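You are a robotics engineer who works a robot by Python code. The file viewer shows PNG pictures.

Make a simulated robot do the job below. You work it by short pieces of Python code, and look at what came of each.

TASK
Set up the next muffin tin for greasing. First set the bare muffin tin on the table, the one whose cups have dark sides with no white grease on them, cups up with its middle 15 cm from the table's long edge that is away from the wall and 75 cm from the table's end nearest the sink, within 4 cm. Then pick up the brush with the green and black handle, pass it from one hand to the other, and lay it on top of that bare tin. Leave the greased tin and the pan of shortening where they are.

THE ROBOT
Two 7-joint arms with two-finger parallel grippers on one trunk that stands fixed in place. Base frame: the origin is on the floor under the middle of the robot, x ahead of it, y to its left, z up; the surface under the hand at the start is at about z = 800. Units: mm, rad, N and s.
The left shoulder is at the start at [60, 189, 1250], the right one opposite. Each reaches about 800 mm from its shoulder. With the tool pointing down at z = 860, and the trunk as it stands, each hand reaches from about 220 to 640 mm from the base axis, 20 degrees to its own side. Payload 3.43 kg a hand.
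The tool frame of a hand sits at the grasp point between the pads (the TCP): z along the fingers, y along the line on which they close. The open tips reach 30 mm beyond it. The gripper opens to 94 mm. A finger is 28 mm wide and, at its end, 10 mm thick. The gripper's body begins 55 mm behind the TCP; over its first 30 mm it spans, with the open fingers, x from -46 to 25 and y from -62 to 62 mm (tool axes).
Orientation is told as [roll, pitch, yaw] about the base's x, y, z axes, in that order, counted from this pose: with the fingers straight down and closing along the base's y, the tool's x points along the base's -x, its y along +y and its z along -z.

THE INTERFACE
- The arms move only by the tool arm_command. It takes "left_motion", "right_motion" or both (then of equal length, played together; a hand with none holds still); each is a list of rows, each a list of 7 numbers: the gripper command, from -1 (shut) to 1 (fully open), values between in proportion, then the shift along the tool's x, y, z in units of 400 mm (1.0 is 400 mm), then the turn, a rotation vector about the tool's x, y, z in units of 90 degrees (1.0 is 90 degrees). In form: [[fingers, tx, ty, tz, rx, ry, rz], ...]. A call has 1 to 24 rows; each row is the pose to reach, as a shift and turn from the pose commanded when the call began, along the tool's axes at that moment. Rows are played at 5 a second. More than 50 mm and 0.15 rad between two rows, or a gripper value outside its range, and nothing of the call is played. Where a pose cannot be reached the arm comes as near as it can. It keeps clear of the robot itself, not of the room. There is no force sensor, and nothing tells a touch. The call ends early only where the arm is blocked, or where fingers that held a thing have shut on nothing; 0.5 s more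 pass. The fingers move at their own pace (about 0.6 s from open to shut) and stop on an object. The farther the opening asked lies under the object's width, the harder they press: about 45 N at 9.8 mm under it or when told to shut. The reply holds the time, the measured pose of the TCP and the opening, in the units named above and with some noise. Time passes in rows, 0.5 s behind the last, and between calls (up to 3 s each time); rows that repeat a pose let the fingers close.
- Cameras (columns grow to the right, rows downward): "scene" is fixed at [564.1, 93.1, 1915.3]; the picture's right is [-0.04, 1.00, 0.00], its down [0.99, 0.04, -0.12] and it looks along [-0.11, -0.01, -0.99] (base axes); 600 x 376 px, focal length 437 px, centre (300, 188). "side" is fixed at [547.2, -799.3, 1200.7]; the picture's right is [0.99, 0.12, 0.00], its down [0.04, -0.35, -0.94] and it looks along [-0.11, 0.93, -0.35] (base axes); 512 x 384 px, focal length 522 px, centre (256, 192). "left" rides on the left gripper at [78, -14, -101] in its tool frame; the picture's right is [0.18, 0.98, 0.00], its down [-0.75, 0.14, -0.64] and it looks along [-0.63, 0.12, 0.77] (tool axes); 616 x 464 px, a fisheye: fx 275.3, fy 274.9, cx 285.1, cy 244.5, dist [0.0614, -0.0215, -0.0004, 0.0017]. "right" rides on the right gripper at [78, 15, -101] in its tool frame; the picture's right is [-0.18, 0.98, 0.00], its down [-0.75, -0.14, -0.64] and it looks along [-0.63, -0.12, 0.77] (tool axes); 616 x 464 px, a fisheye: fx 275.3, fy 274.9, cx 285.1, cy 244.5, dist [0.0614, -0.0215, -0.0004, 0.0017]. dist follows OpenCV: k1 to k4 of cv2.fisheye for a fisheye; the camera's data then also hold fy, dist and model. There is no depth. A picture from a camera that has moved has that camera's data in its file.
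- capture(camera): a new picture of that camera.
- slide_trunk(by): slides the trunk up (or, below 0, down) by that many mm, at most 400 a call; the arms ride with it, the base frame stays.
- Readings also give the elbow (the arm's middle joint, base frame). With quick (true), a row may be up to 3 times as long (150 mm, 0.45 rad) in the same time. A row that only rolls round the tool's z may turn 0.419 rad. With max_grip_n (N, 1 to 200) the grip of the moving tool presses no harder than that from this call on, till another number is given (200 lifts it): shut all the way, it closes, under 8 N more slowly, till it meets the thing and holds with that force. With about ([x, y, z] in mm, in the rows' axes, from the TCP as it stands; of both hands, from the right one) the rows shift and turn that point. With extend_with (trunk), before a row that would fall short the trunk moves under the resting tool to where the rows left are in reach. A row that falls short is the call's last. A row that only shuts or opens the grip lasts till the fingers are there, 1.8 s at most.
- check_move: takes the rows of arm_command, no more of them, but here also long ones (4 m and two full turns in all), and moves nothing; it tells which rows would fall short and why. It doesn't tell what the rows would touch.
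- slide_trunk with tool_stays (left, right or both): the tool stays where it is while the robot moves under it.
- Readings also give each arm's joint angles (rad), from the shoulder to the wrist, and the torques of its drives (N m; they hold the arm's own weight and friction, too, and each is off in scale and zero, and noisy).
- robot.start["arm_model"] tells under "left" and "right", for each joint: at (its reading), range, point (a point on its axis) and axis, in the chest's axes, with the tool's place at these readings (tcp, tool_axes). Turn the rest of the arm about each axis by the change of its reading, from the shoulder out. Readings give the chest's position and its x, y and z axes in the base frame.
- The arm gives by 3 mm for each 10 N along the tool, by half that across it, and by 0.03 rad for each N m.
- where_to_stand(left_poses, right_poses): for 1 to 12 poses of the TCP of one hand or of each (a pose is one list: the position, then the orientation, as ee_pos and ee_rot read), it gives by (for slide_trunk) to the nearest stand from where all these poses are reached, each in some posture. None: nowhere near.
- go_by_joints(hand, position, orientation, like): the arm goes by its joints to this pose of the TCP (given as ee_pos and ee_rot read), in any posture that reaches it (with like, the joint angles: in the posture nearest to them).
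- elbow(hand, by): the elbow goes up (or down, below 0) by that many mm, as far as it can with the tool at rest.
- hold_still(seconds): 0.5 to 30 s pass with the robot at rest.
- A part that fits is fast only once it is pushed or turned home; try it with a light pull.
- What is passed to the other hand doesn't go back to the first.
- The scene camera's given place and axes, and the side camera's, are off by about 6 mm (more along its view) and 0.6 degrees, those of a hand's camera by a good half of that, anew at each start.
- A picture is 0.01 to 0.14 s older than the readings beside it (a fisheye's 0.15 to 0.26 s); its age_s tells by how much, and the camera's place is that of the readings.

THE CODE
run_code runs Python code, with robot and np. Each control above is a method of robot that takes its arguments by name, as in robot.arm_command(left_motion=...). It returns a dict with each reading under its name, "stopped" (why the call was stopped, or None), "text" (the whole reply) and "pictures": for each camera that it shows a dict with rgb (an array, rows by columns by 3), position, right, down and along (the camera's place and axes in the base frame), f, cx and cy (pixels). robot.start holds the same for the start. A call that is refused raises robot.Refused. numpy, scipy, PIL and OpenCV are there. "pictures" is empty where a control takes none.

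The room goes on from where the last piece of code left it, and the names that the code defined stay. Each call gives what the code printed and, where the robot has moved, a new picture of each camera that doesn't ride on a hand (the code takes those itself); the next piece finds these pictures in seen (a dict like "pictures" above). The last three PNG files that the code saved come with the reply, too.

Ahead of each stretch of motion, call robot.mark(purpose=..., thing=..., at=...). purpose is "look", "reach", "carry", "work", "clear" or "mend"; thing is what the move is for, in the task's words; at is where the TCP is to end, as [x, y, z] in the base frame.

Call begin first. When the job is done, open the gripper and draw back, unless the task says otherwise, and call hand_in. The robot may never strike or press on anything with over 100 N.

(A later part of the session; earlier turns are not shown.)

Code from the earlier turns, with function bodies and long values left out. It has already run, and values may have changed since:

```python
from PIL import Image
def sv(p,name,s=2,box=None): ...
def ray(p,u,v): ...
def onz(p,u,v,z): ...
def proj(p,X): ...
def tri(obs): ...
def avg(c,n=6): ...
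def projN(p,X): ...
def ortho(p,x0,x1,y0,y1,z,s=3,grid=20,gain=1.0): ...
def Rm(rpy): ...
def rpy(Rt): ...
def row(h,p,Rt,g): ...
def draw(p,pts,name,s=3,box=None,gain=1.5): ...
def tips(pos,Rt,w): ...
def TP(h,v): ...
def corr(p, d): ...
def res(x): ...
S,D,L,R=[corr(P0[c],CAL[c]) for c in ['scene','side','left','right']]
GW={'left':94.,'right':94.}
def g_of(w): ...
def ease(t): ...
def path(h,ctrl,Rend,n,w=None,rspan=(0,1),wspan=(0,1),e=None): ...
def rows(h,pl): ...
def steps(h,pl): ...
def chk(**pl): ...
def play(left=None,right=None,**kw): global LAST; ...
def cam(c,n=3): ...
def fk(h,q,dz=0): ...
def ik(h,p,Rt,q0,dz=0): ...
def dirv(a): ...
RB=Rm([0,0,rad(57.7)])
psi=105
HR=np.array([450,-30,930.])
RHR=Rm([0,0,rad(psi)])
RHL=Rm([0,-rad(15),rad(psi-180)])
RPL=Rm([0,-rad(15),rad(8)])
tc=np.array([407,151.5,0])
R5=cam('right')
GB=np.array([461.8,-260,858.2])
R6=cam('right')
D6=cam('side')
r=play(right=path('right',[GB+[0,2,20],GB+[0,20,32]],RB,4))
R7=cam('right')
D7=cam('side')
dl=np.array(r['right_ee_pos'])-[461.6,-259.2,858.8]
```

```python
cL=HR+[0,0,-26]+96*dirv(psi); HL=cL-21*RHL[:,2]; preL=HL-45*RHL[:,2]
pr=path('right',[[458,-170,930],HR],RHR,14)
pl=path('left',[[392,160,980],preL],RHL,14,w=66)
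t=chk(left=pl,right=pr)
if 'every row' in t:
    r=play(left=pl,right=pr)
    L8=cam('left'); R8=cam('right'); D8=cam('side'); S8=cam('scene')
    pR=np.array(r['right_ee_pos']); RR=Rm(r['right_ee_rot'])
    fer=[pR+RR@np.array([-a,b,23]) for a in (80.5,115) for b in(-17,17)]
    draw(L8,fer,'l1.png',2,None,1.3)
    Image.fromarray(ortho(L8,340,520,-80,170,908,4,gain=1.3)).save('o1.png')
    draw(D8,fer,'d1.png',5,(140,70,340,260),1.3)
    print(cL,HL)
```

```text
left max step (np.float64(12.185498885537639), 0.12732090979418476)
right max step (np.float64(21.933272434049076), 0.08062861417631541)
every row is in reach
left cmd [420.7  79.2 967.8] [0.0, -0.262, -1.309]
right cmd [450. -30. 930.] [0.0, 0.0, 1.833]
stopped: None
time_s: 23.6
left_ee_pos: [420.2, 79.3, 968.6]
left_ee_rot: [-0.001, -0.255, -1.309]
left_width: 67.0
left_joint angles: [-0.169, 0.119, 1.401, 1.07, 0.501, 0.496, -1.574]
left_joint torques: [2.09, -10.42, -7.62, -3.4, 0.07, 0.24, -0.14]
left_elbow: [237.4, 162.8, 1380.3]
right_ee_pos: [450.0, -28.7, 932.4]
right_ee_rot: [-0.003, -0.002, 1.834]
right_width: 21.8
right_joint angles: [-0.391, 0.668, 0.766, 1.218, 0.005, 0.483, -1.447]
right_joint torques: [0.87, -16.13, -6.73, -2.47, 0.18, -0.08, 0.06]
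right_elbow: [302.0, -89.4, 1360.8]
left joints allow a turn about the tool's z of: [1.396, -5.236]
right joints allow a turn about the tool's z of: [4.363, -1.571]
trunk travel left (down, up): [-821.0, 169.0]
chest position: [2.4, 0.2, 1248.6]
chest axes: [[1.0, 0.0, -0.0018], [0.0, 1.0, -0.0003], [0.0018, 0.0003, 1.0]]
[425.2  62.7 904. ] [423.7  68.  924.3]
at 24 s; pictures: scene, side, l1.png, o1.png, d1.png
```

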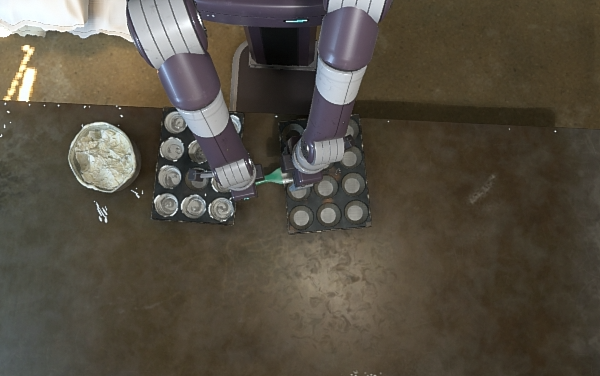

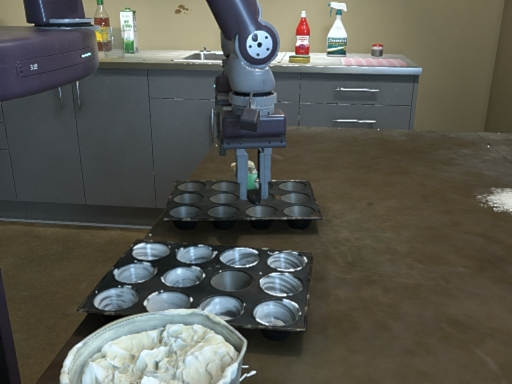

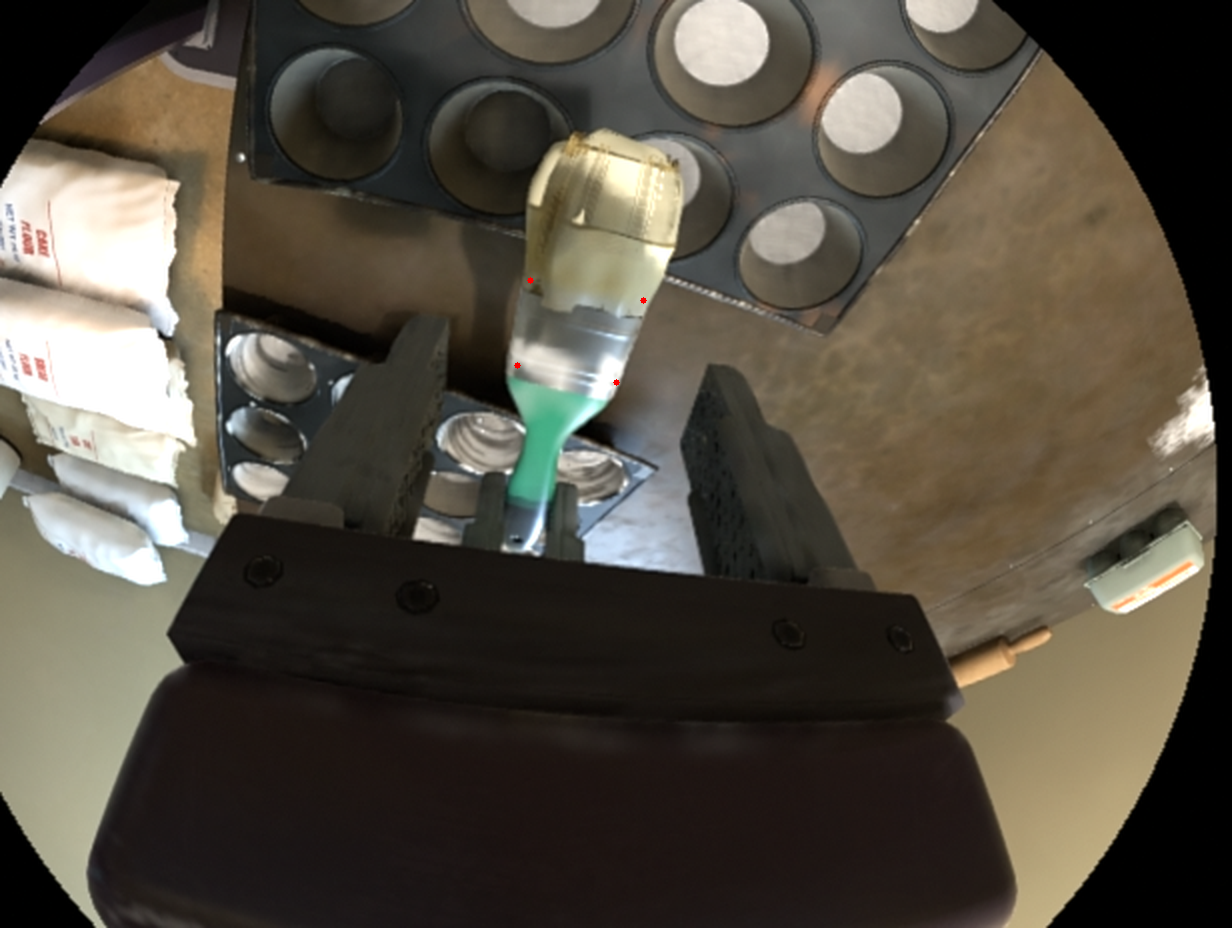

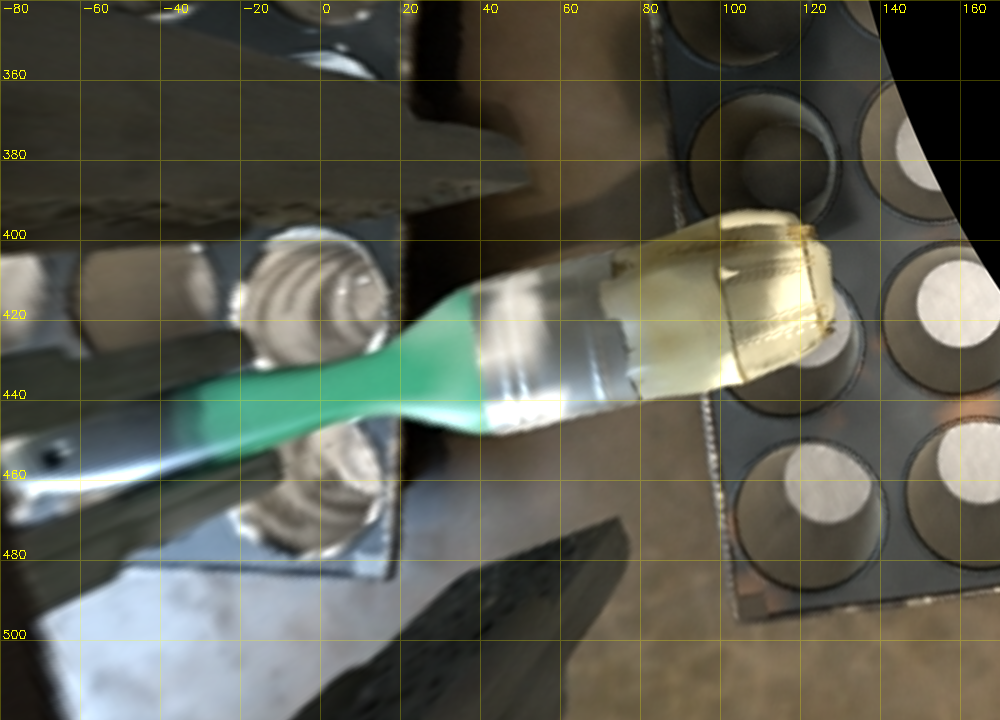

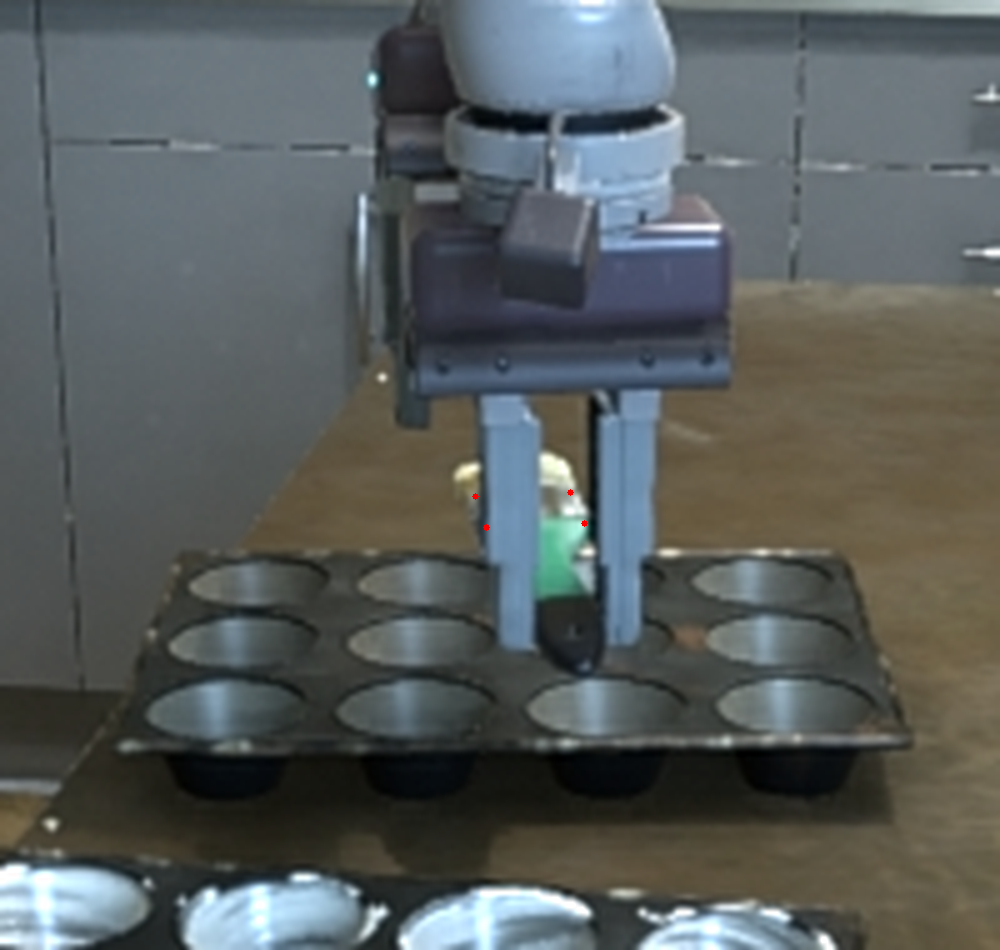

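```python
a=draw(L8,fer+tips(pR,RR,21.8),None,6,(220,120,350,290),1.5)
b=draw(S8,fer+[pR+RR@np.array([-80.5,0,21.3])],None,12,(240,135,320,220),1.2)
Image.fromarray(np.hstack([a,b])).save('l1.png')
Image.fromarray(np.hstack([ortho(p,240,580,-100,280,827,2,gain=1.5) for p in (S8,L8)])).save('o1.png')
print(pR+RR@np.array([-80.5,0,21.3]))
print(tri([(L8,558/2,392/2),(D8,140+542/5,70+517/5)]))
print(L8['position'])
```

```text
[429.1  49.1 911.3]
(array([430.1,  43.9, 914.1]), [1.8537405168797008, 1.8537405168797803])
[ 382.7  166.7 1047.6]
at 24 s; pictures: l1.png, o1.png
```

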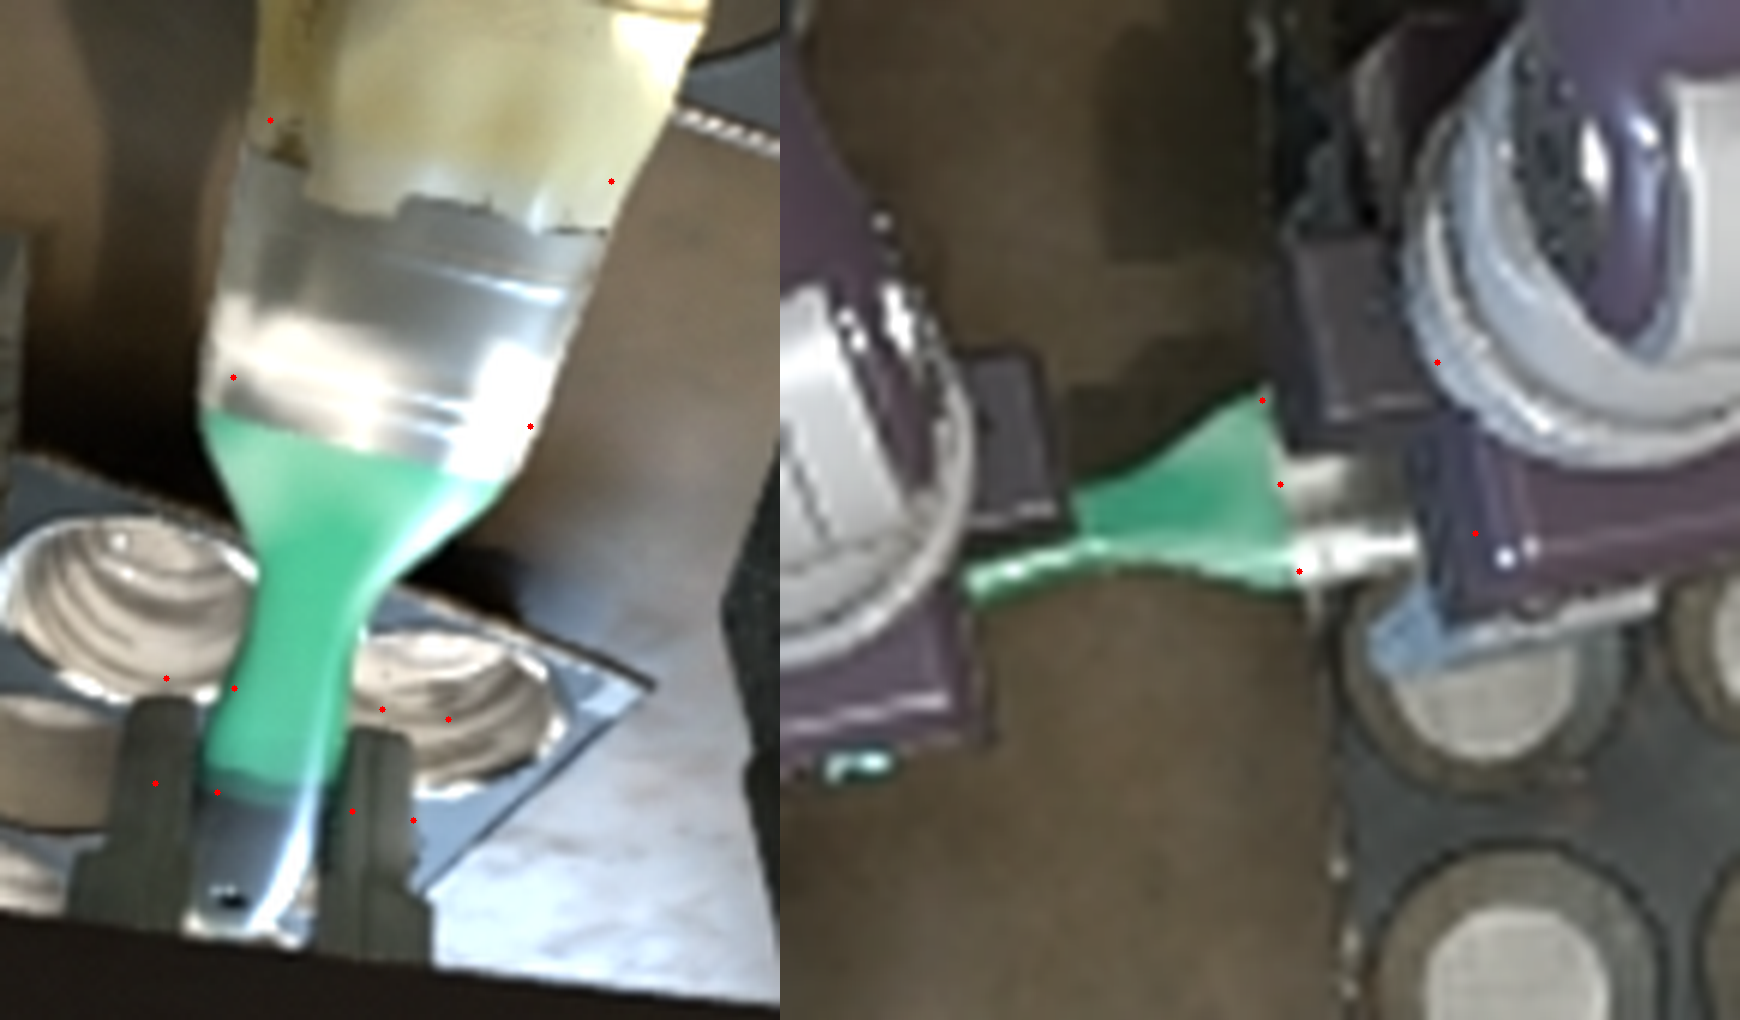

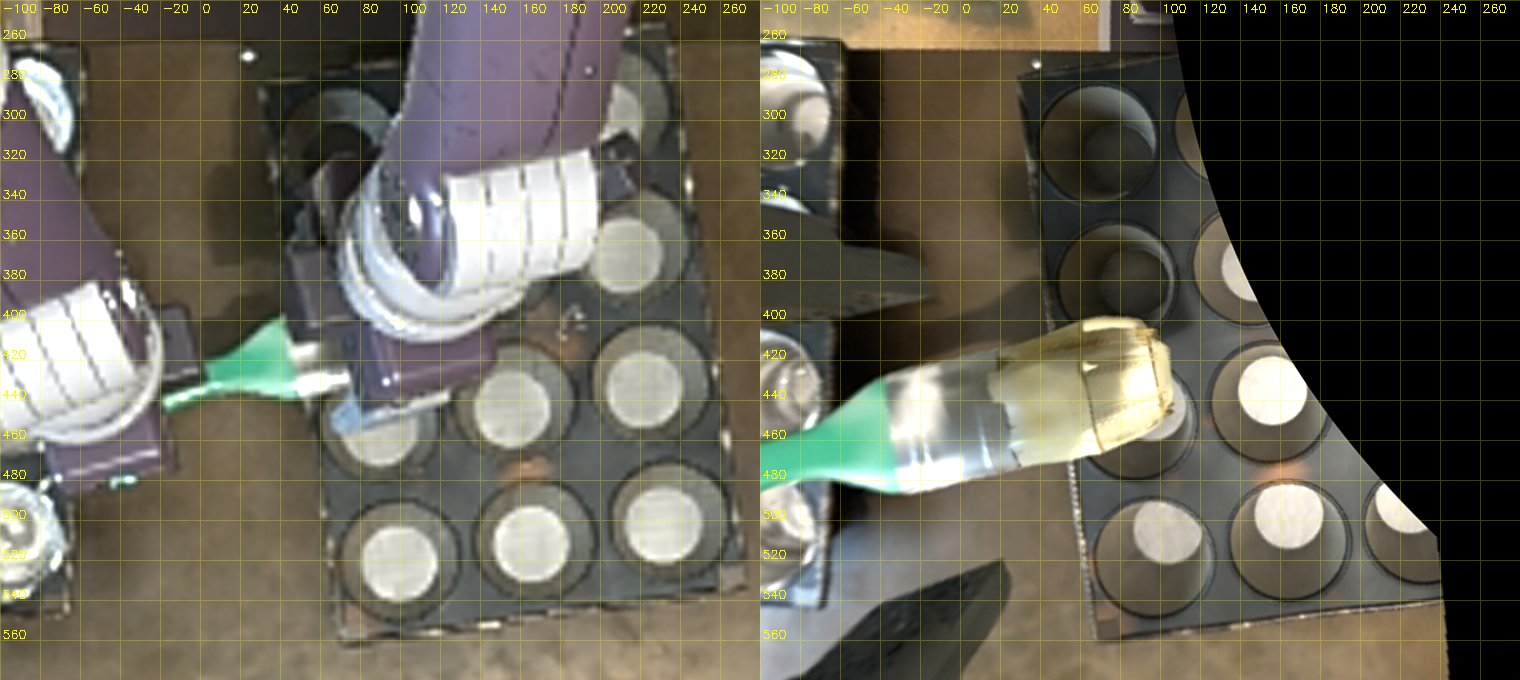

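```python
cL=pR+[0,0,-26.8]+94*dirv(psi)+1.0*dirv(psi+90); HL=cL-21*RHL[:,2]
robot.mark(purpose='reach',thing='brush with the green and black handle',at=[float(v) for v in HL])
r=play(left=path('left',[HL],RHL,4,w=54))
L9=cam('left'); D9=cam('side'); S9=cam('scene')
draw(L9,[],'l1.png',2,None,1.5)
a=draw(D9,[],None,10,(210,135,290,220),1.3); b=draw(S9,[],None,10,(240,135,320,220),1.2)
Image.fromarray(np.hstack([a,b])).save('d1.png')
```

```text
left cmd [423.3  67.1 925.9] [0.0, -0.262, -1.309]
stopped: None
time_s: 25.0
left_ee_pos: [423.5, 68.3, 927.6]
left_ee_rot: [0.004, -0.256, -1.308]
left_width: 53.0
left_joint angles: [-0.202, 0.272, 1.424, 0.953, 0.564, 0.435, -1.613]
left_joint torques: [2.37, -11.15, -7.5, -3.24, 0.07, 0.29, -0.19]
left_elbow: [253.0, 150.4, 1347.4]
right_ee_pos: [449.8, -29.2, 932.4]
right_ee_rot: [-0.003, -0.002, 1.832]
right_width: 21.8
right_joint angles: [-0.389, 0.668, 0.768, 1.218, 0.007, 0.482, -1.449]
right_joint torques: [0.37, -15.77, -6.94, -2.8, 0.08, 0.0, 0.08]
right_elbow: [302.0, -89.4, 1360.8]
left joints allow a turn about the tool's z of: [1.396, -5.585]
trunk travel left (down, up): [-821.0, 169.0]
chest position: [2.4, 0.1, 1248.6]
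chest axes: [[1.0, 0.0, -0.0018], [0.0, 1.0, -0.0003], [0.0018, 0.0003, 1.0]]
at 25 s; pictures: scene, side, l1.png, d1.png
```

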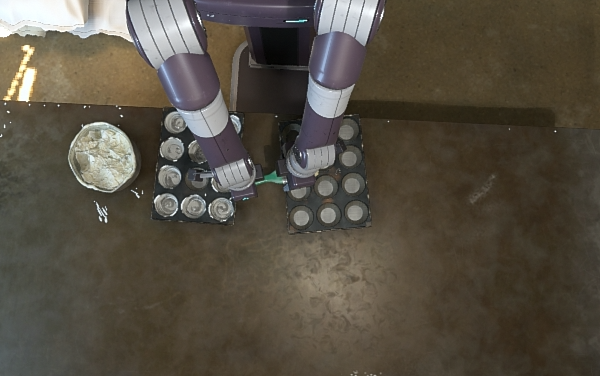

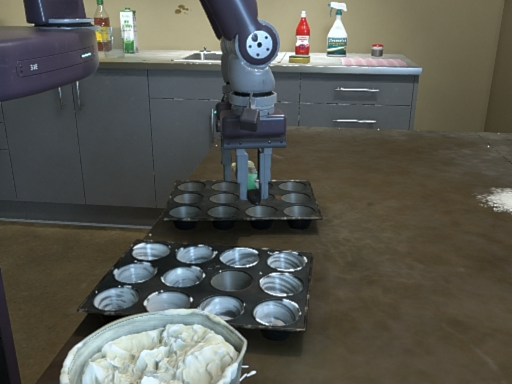

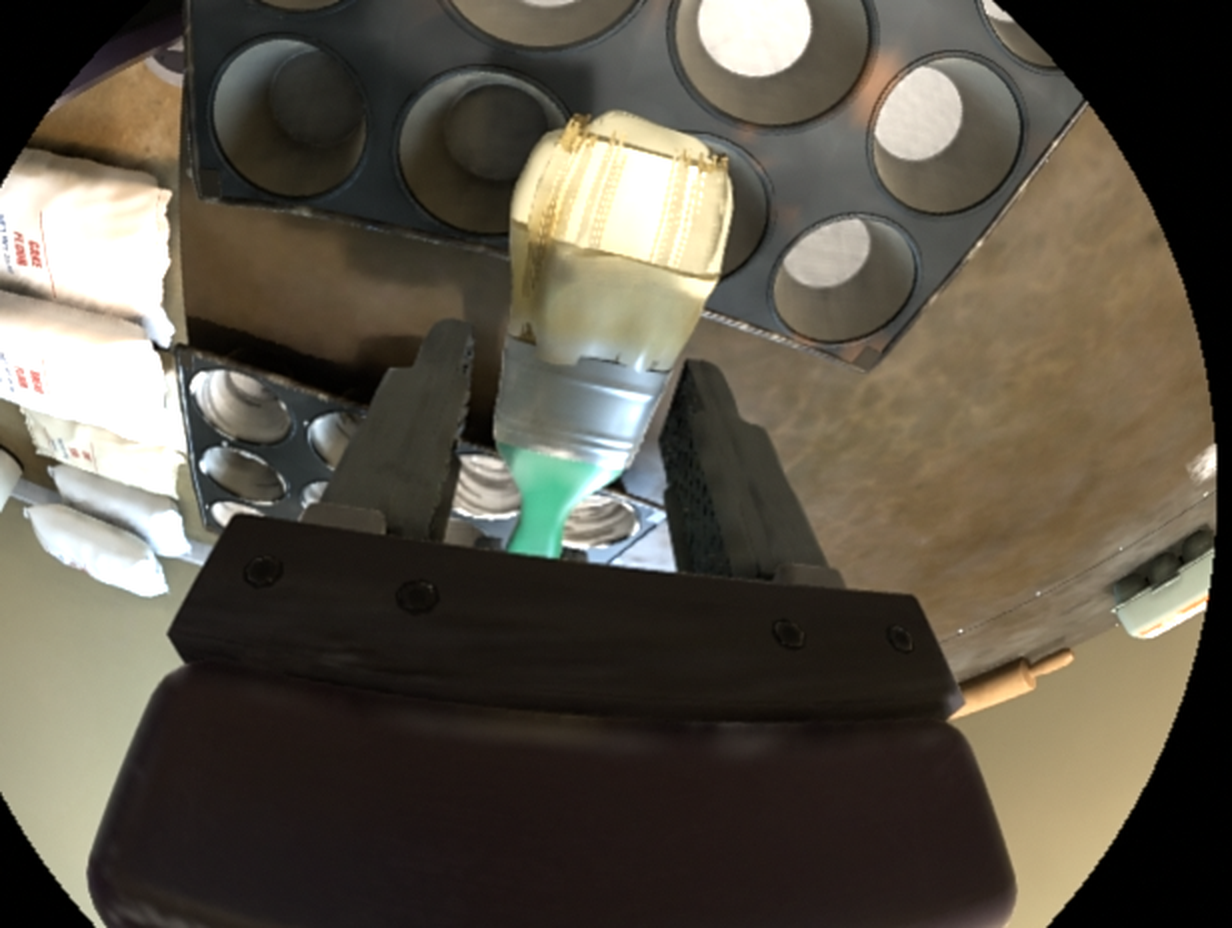

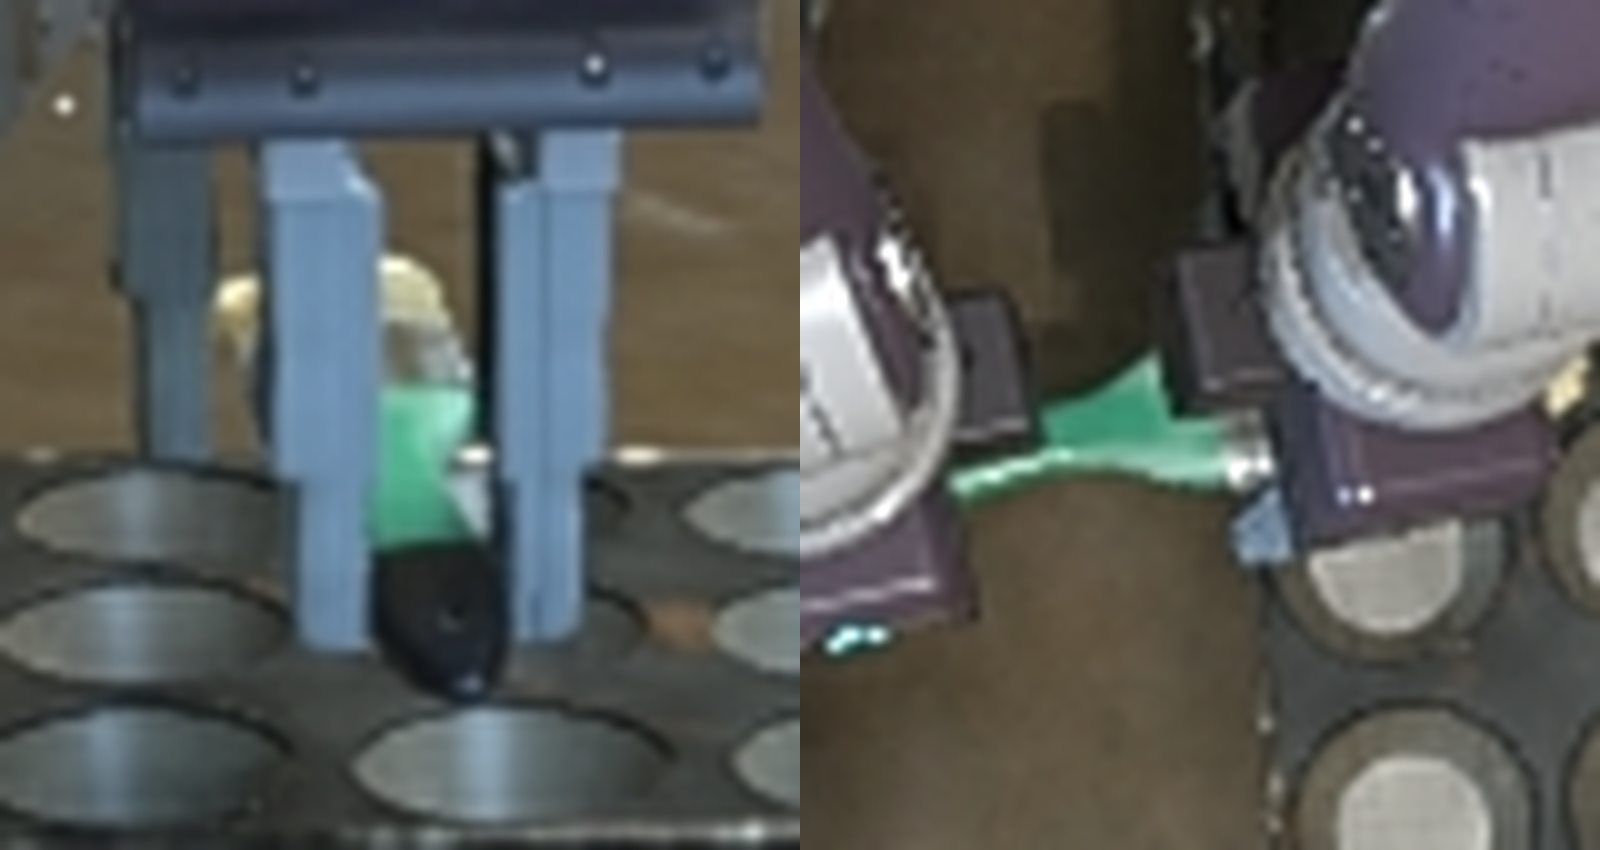

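```python
r=play(left=[(HL,RHL,0)])
L10=cam('left'); D10=cam('side')
draw(L10,[],'l1.png',2,None,1.5); draw(D10,[],'d1.png',10,(210,135,290,220),1.3)
HO={k:np.array(r[k]) for k in('left_ee_pos','left_ee_rot','right_ee_pos','right_ee_rot')}
```

```text
left cmd [423.3  67.1 925.9] [0.0, -0.262, -1.309]
stopped: None
time_s: 25.9
left_ee_pos: [423.7, 68.7, 927.6]
left_ee_rot: [0.003, -0.254, -1.308]
left_width: 37.3
left_joint angles: [-0.201, 0.272, 1.422, 0.951, 0.562, 0.436, -1.613]
left_joint torques: [2.28, -10.68, -8.21, -3.44, -0.05, 0.58, -0.06]
left_elbow: [253.0, 149.9, 1349.6]
right_ee_pos: [450.0, -29.0, 932.4]
right_ee_rot: [-0.001, -0.004, 1.834]
right_width: 21.8
right_joint angles: [-0.389, 0.668, 0.766, 1.218, 0.009, 0.483, -1.45]
right_joint torques: [0.55, -16.24, -6.55, -2.44, -0.16, -0.3, 0.12]
right_elbow: [302.0, -89.4, 1360.8]
left joints allow a turn about the tool's z of: [1.396, -5.585]
trunk travel left (down, up): [-821.0, 169.0]
chest position: [2.5, 0.2, 1248.6]
chest axes: [[1.0, 0.0, -0.0019], [0.0, 1.0, -0.0003], [0.0019, 0.0003, 1.0]]
at 26 s; pictures: scene, side, l1.png, d1.png
```

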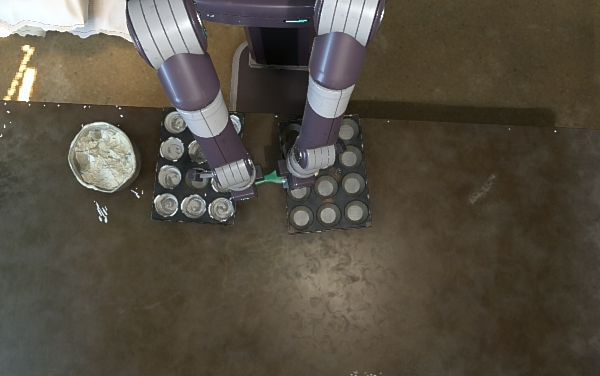

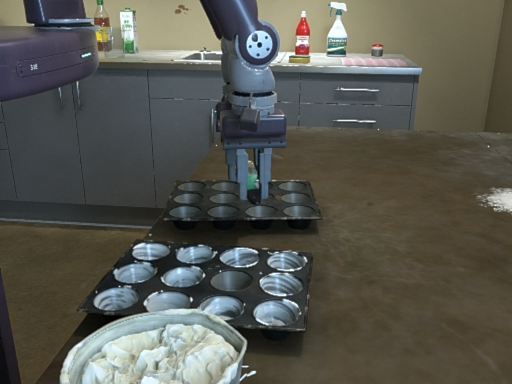

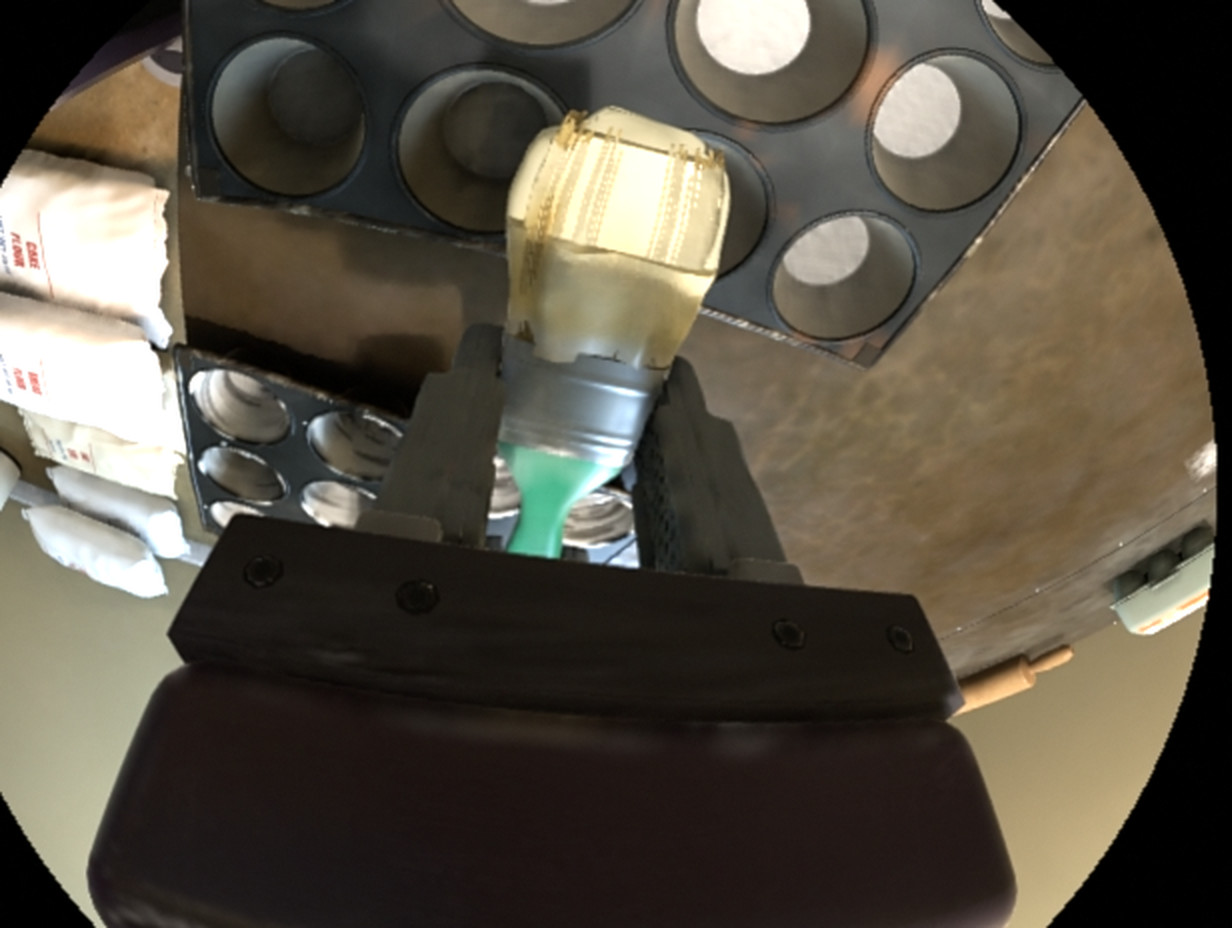

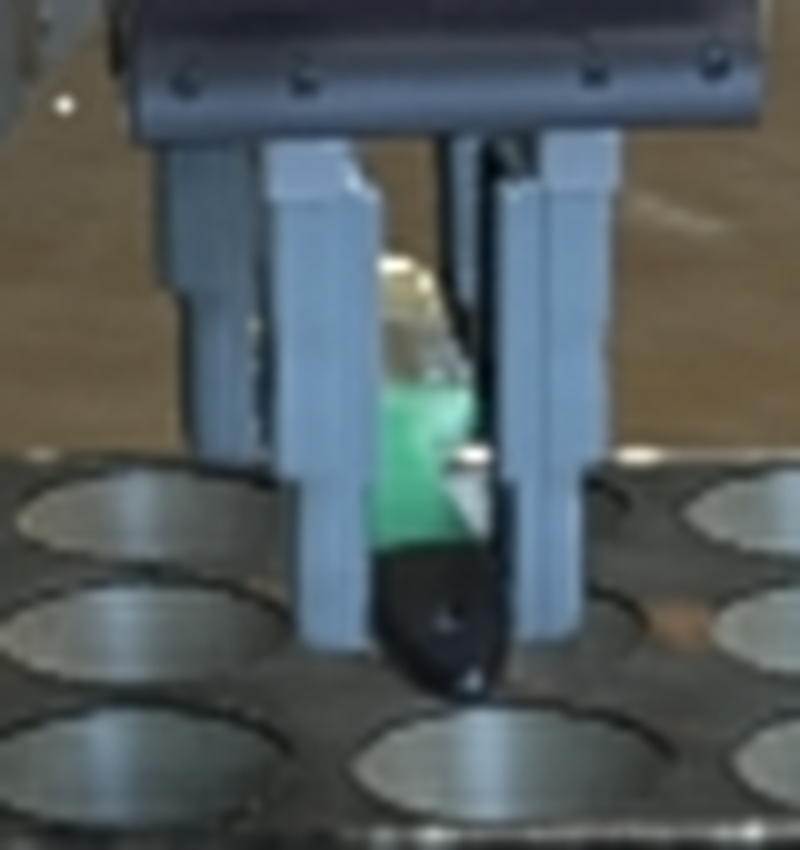

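```python
awayR=np.array([430,-150,1010.])
robot.mark(purpose='clear',thing='brush with the green and black handle',at=[float(v) for v in awayR])
GW['right']=60
pr=[(HR,RHR,60)]+path('right',[HR+[8,-30,60],awayR],RHR,7,w=94,wspan=(0,0.4))
r=play(right=pr)
L11=cam('left'); D11=cam('side'); S11=cam('scene')
draw(L11,[],'l1.png',2,None,1.5); draw(D11,[],'d1.png',10,(210,135,290,220),1.3)
# laying pose: the brush was at the tin's height when the right TCP read z=858.8
dz=HO['right_ee_pos'][2]-858.8
web=tc-35*dirv(8)-33.5*dirv(98)
PL=web-27*RPL[:,2]; PL[2]=HO['left_ee_pos'][2]-dz; print(web,PL)
prePL=PL+[0,0,24]
pl=path('left',[[385,110,925],prePL],RPL,15)
chk(left=pl+[(PL,RPL,0),(PL+[0,0,50],RPL,0),(PL+[10,60,150],RPL,0)]); print(steps('left',pl))
```

```text
right cmd [ 430. -150. 1010.] [0.0, 0.0, 1.833]
stopped: None
time_s: 28.2
left_ee_pos: [423.6, 68.5, 927.3]
left_ee_rot: [0.001, -0.254, -1.309]
left_width: 37.3
left_joint angles: [-0.201, 0.276, 1.421, 0.951, 0.562, 0.436, -1.613]
left_joint torques: [1.87, -11.5, -7.68, -3.23, 0.06, 0.27, -0.1]
left_elbow: [253.0, 149.9, 1349.6]
right_ee_pos: [428.4, -149.5, 1012.1]
right_ee_rot: [-0.001, -0.002, 1.834]
right_width: 93.7
right_joint angles: [-0.105, 0.318, 0.81, 1.51, 0.009, 0.503, -1.737]
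right_joint torques: [-0.25, -12.08, -6.9, -2.88, -0.02, 0.11, 0.1]
right_elbow: [266.8, -164.8, 1435.7]
right joints allow a turn about the tool's z of: [4.712, -1.222]
trunk travel left (down, up): [-821.0, 169.0]
chest position: [1.4, 0.1, 1248.4]
chest axes: [[1.0, 0.0, -0.0017], [0.0, 1.0, 0.0002], [0.0017, -0.0002, 1.0]]
[377.  113.5   0. ] [370.1 112.5 854. ]
left max step (np.float64(117.04699910719626), 0.1326295091137735)
every row is in reach
(np.float64(7.888410917023137), 0.1326295091137735)
at 28 s; pictures: scene, side, l1.png, d1.png
```

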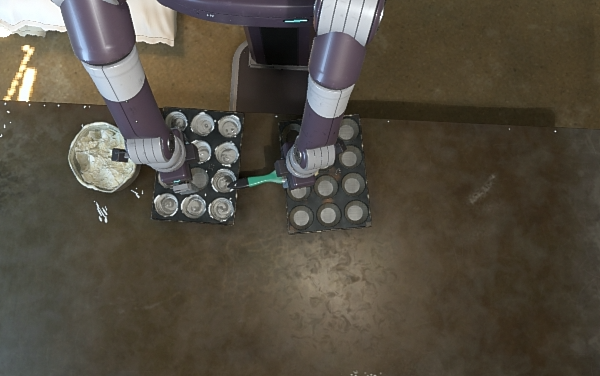

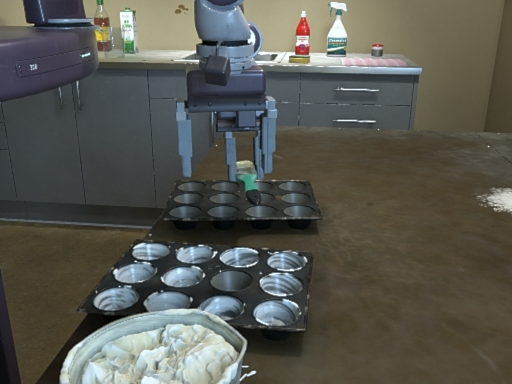

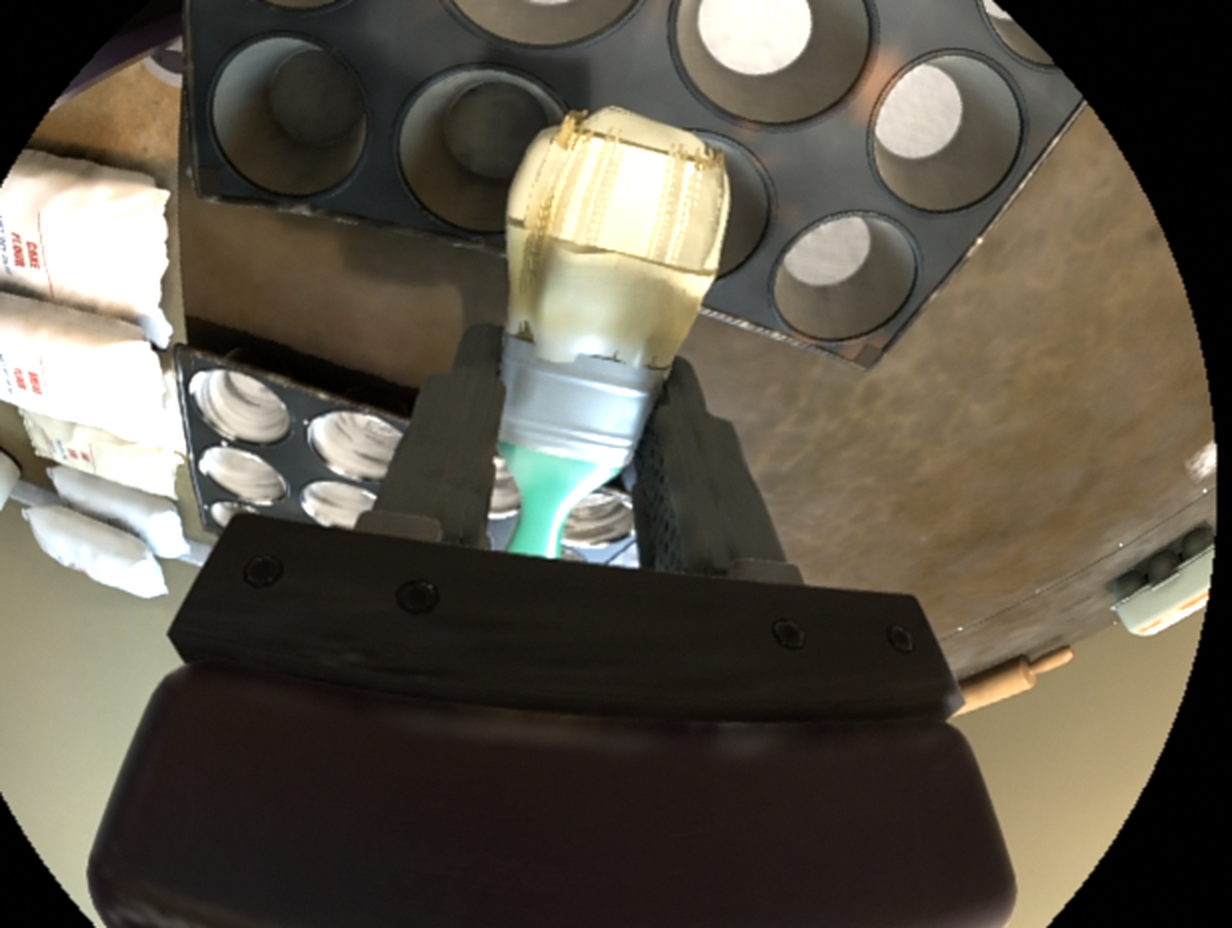

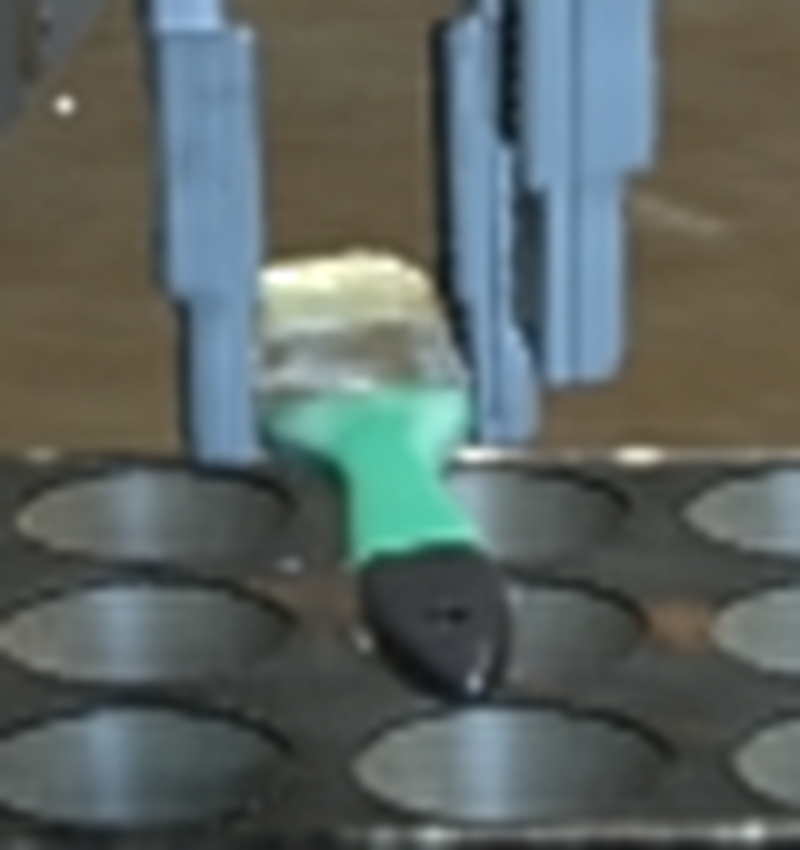

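```python
robot.mark(purpose='carry',thing='brush with the green and black handle',at=[float(v) for v in PL])
r=play(left=pl)
L12=cam('left'); D12=cam('side'); S12=cam('scene')
pos=np.array(r['left_ee_pos']); Rl=Rm(r['left_ee_rot'])
Image.fromarray(np.hstack([ortho(p,250,570,10,280,827,3,gain=1.6) for p in (S12,L12)])).save('o1.png')
draw(D12,tips(pos,Rl,37.3),'d1.png',7,(150,130,340,245),1.3); print(np.array(tips(pos,Rl,37.3)))
```

```text
left cmd [370.1 112.5 878. ] [0.0, -0.262, 0.14]
stopped: None
time_s: 31.7
left_ee_pos: [370.3, 113.8, 879.4]
left_ee_rot: [0.001, -0.258, 0.139]
left_width: 37.3
left_joint angles: [-0.309, 0.222, 1.585, 1.131, 1.304, -0.117, -0.867]
left_joint torques: [1.5, -9.45, -5.8, -2.71, -0.19, 0.09, -0.16]
left_elbow: [230.2, 133.9, 1335.8]
right_ee_pos: [428.6, -149.1, 1012.1]
right_ee_rot: [-0.001, -0.001, 1.834]
right_width: 93.7
right_joint angles: [-0.106, 0.307, 0.843, 1.48, 0.005, 0.51, -1.73]
right_joint torques: [0.38, -12.71, -6.72, -2.58, 0.07, 0.03, 0.08]
right_elbow: [267.7, -167.5, 1434.9]
left joints allow a turn about the tool's z of: [3.142, -4.363]
trunk travel left (down, up): [-821.0, 169.0]
chest position: [1.2, -0.6, 1252.5]
chest axes: [[1.0, 0.0, -0.0015], [0.0, 1.0, 0.0001], [0.0015, -0.0001, 1.0]]
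[[393.9  98.3 853.9]
 [395.3  88.4 853.9]
 [388.7 135.2 854. ]
 [387.3 145.1 854. ]
 [367.1  94.5 846.8]
 [368.4  84.6 846.8]
 [361.9 131.5 846.8]
 [360.5 141.4 846.8]]
at 32 s; pictures: scene, side, o1.png, d1.png
```

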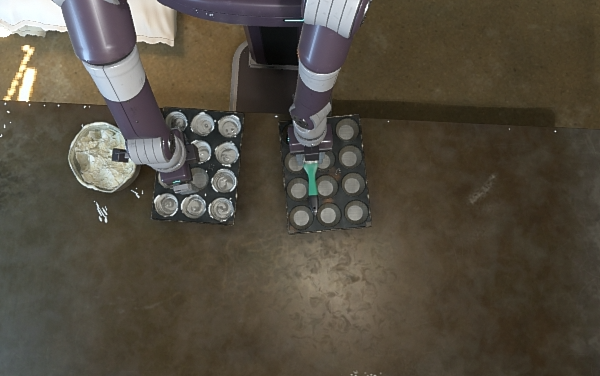

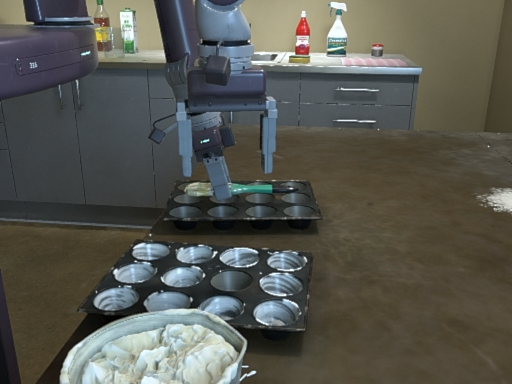

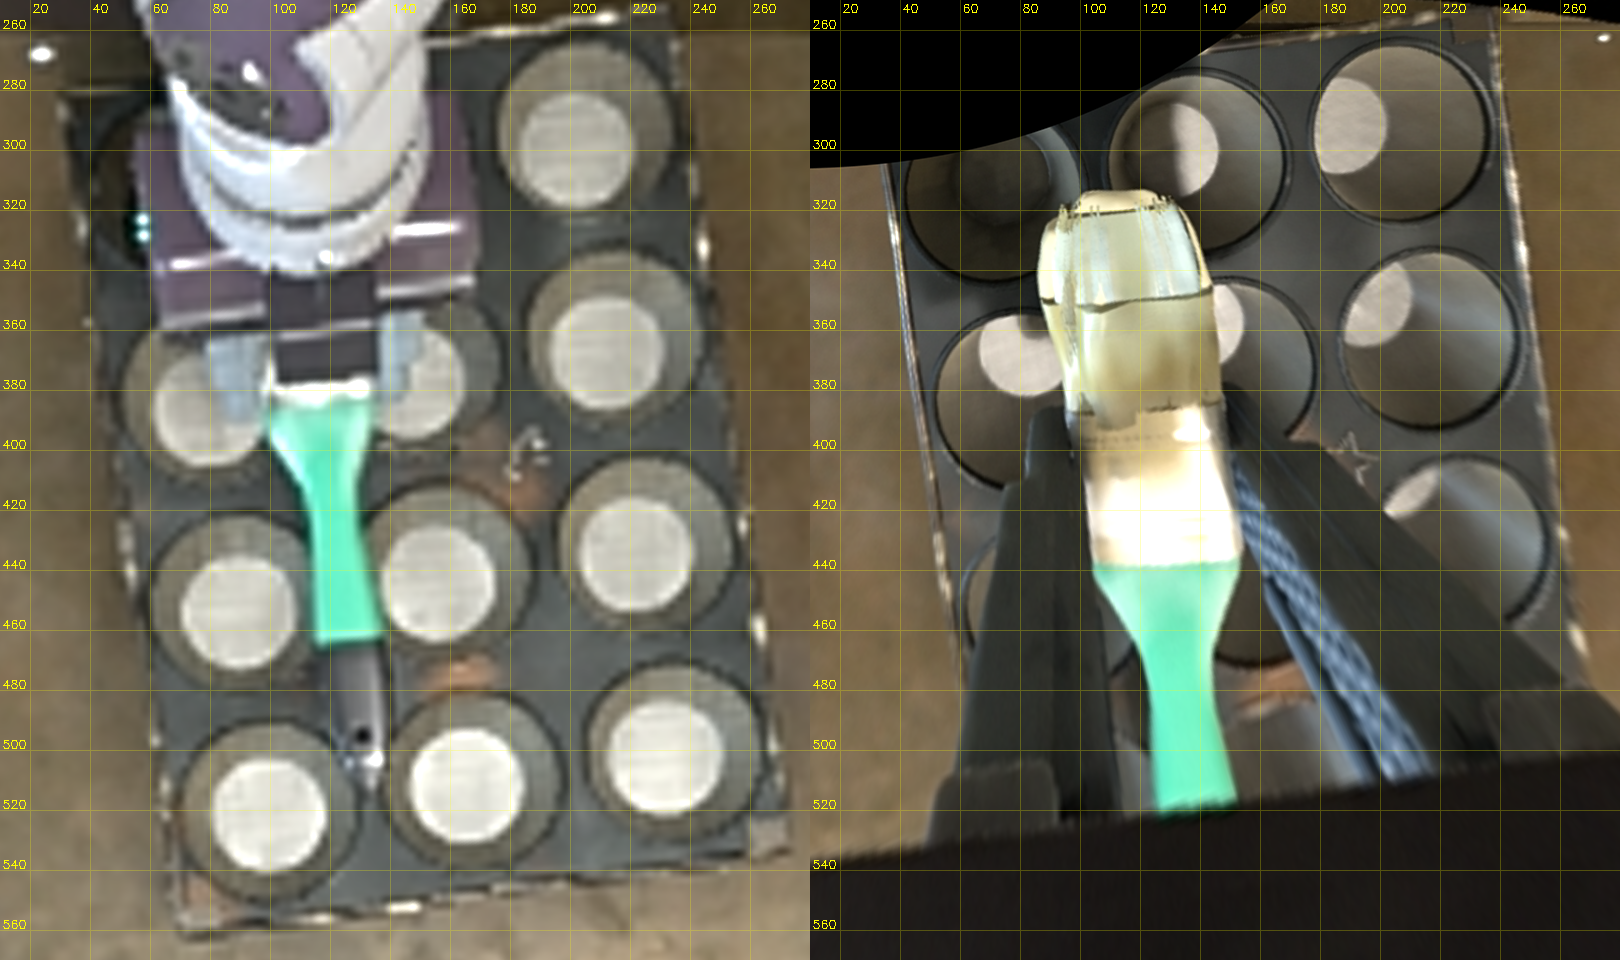

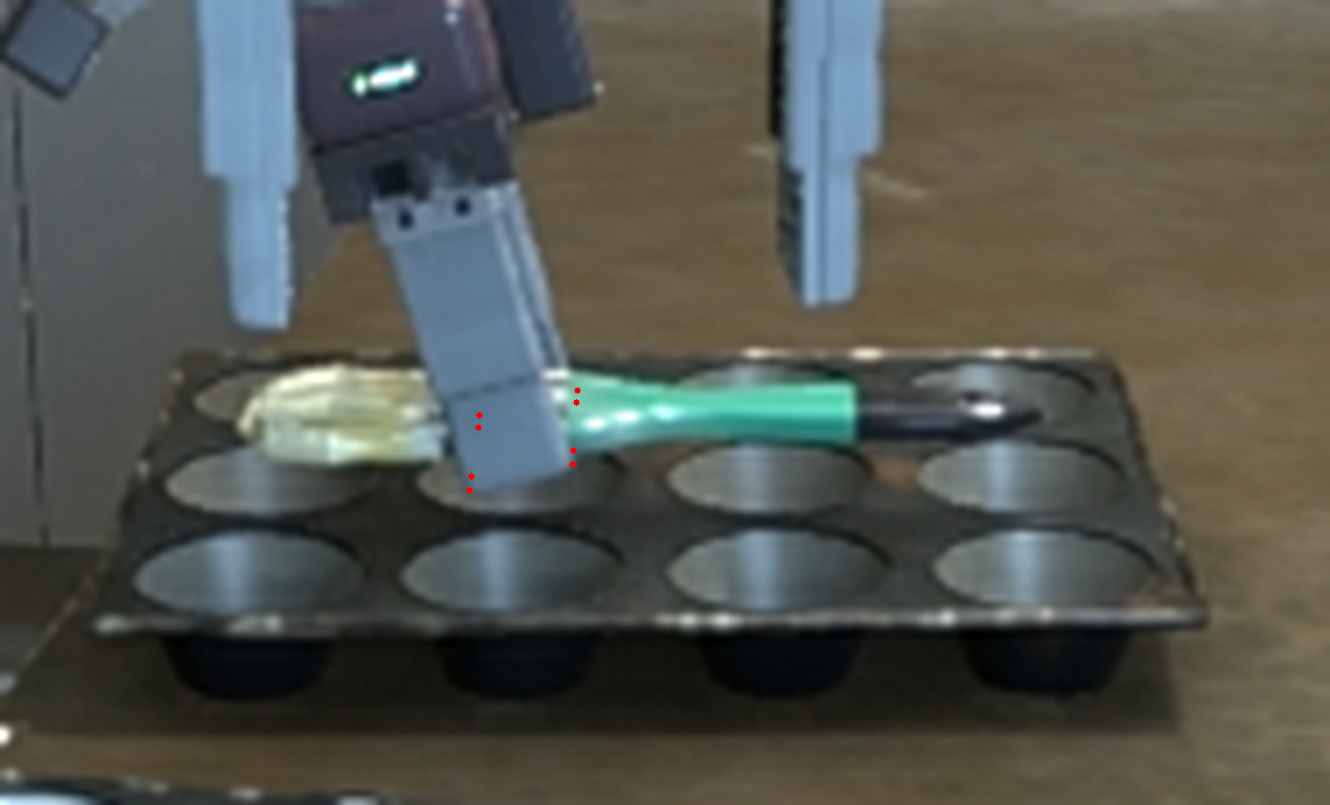

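```python
PL=np.array([370.3,112.3,854.])
r=play(left=path('left',[PL],RPL,4))
L13=cam('left'); D13=cam('side')
draw(L13,[],'l1.png',2,None,1.5); draw(D13,[],'d1.png',7,(150,130,340,245),1.3);
```

```text
left cmd [370.3 112.3 854. ] [0.0, -0.262, 0.14]
stopped: None
time_s: 32.8
left_ee_pos: [369.4, 113.5, 855.4]
left_ee_rot: [0.002, -0.257, 0.137]
left_width: 37.3
left_joint angles: [-0.312, 0.316, 1.585, 1.065, 1.101, -0.126, -0.661]
left_joint torques: [2.21, -9.79, -5.98, -2.42, -0.23, 0.09, -0.06]
left_elbow: [241.5, 128.5, 1314.1]
right_ee_pos: [428.6, -149.1, 1012.2]
right_ee_rot: [-0.001, -0.001, 1.834]
right_width: 93.7
right_joint angles: [-0.106, 0.298, 0.84, 1.484, 0.005, 0.517, -1.73]
right_joint torques: [0.46, -12.02, -6.8, -2.89, 0.06, 0.08, 0.07]
right_elbow: [264.7, -167.3, 1433.3]
left joints allow a turn about the tool's z of: [3.142, -4.014]
trunk travel left (down, up): [-821.0, 169.0]
chest position: [3.1, -0.2, 1248.9]
chest axes: [[1.0, 0.0, -0.0015], [0.0, 1.0, 0.0001], [0.0015, -0.0001, 1.0]]
at 33 s; pictures: scene, side, l1.png, d1.png
```

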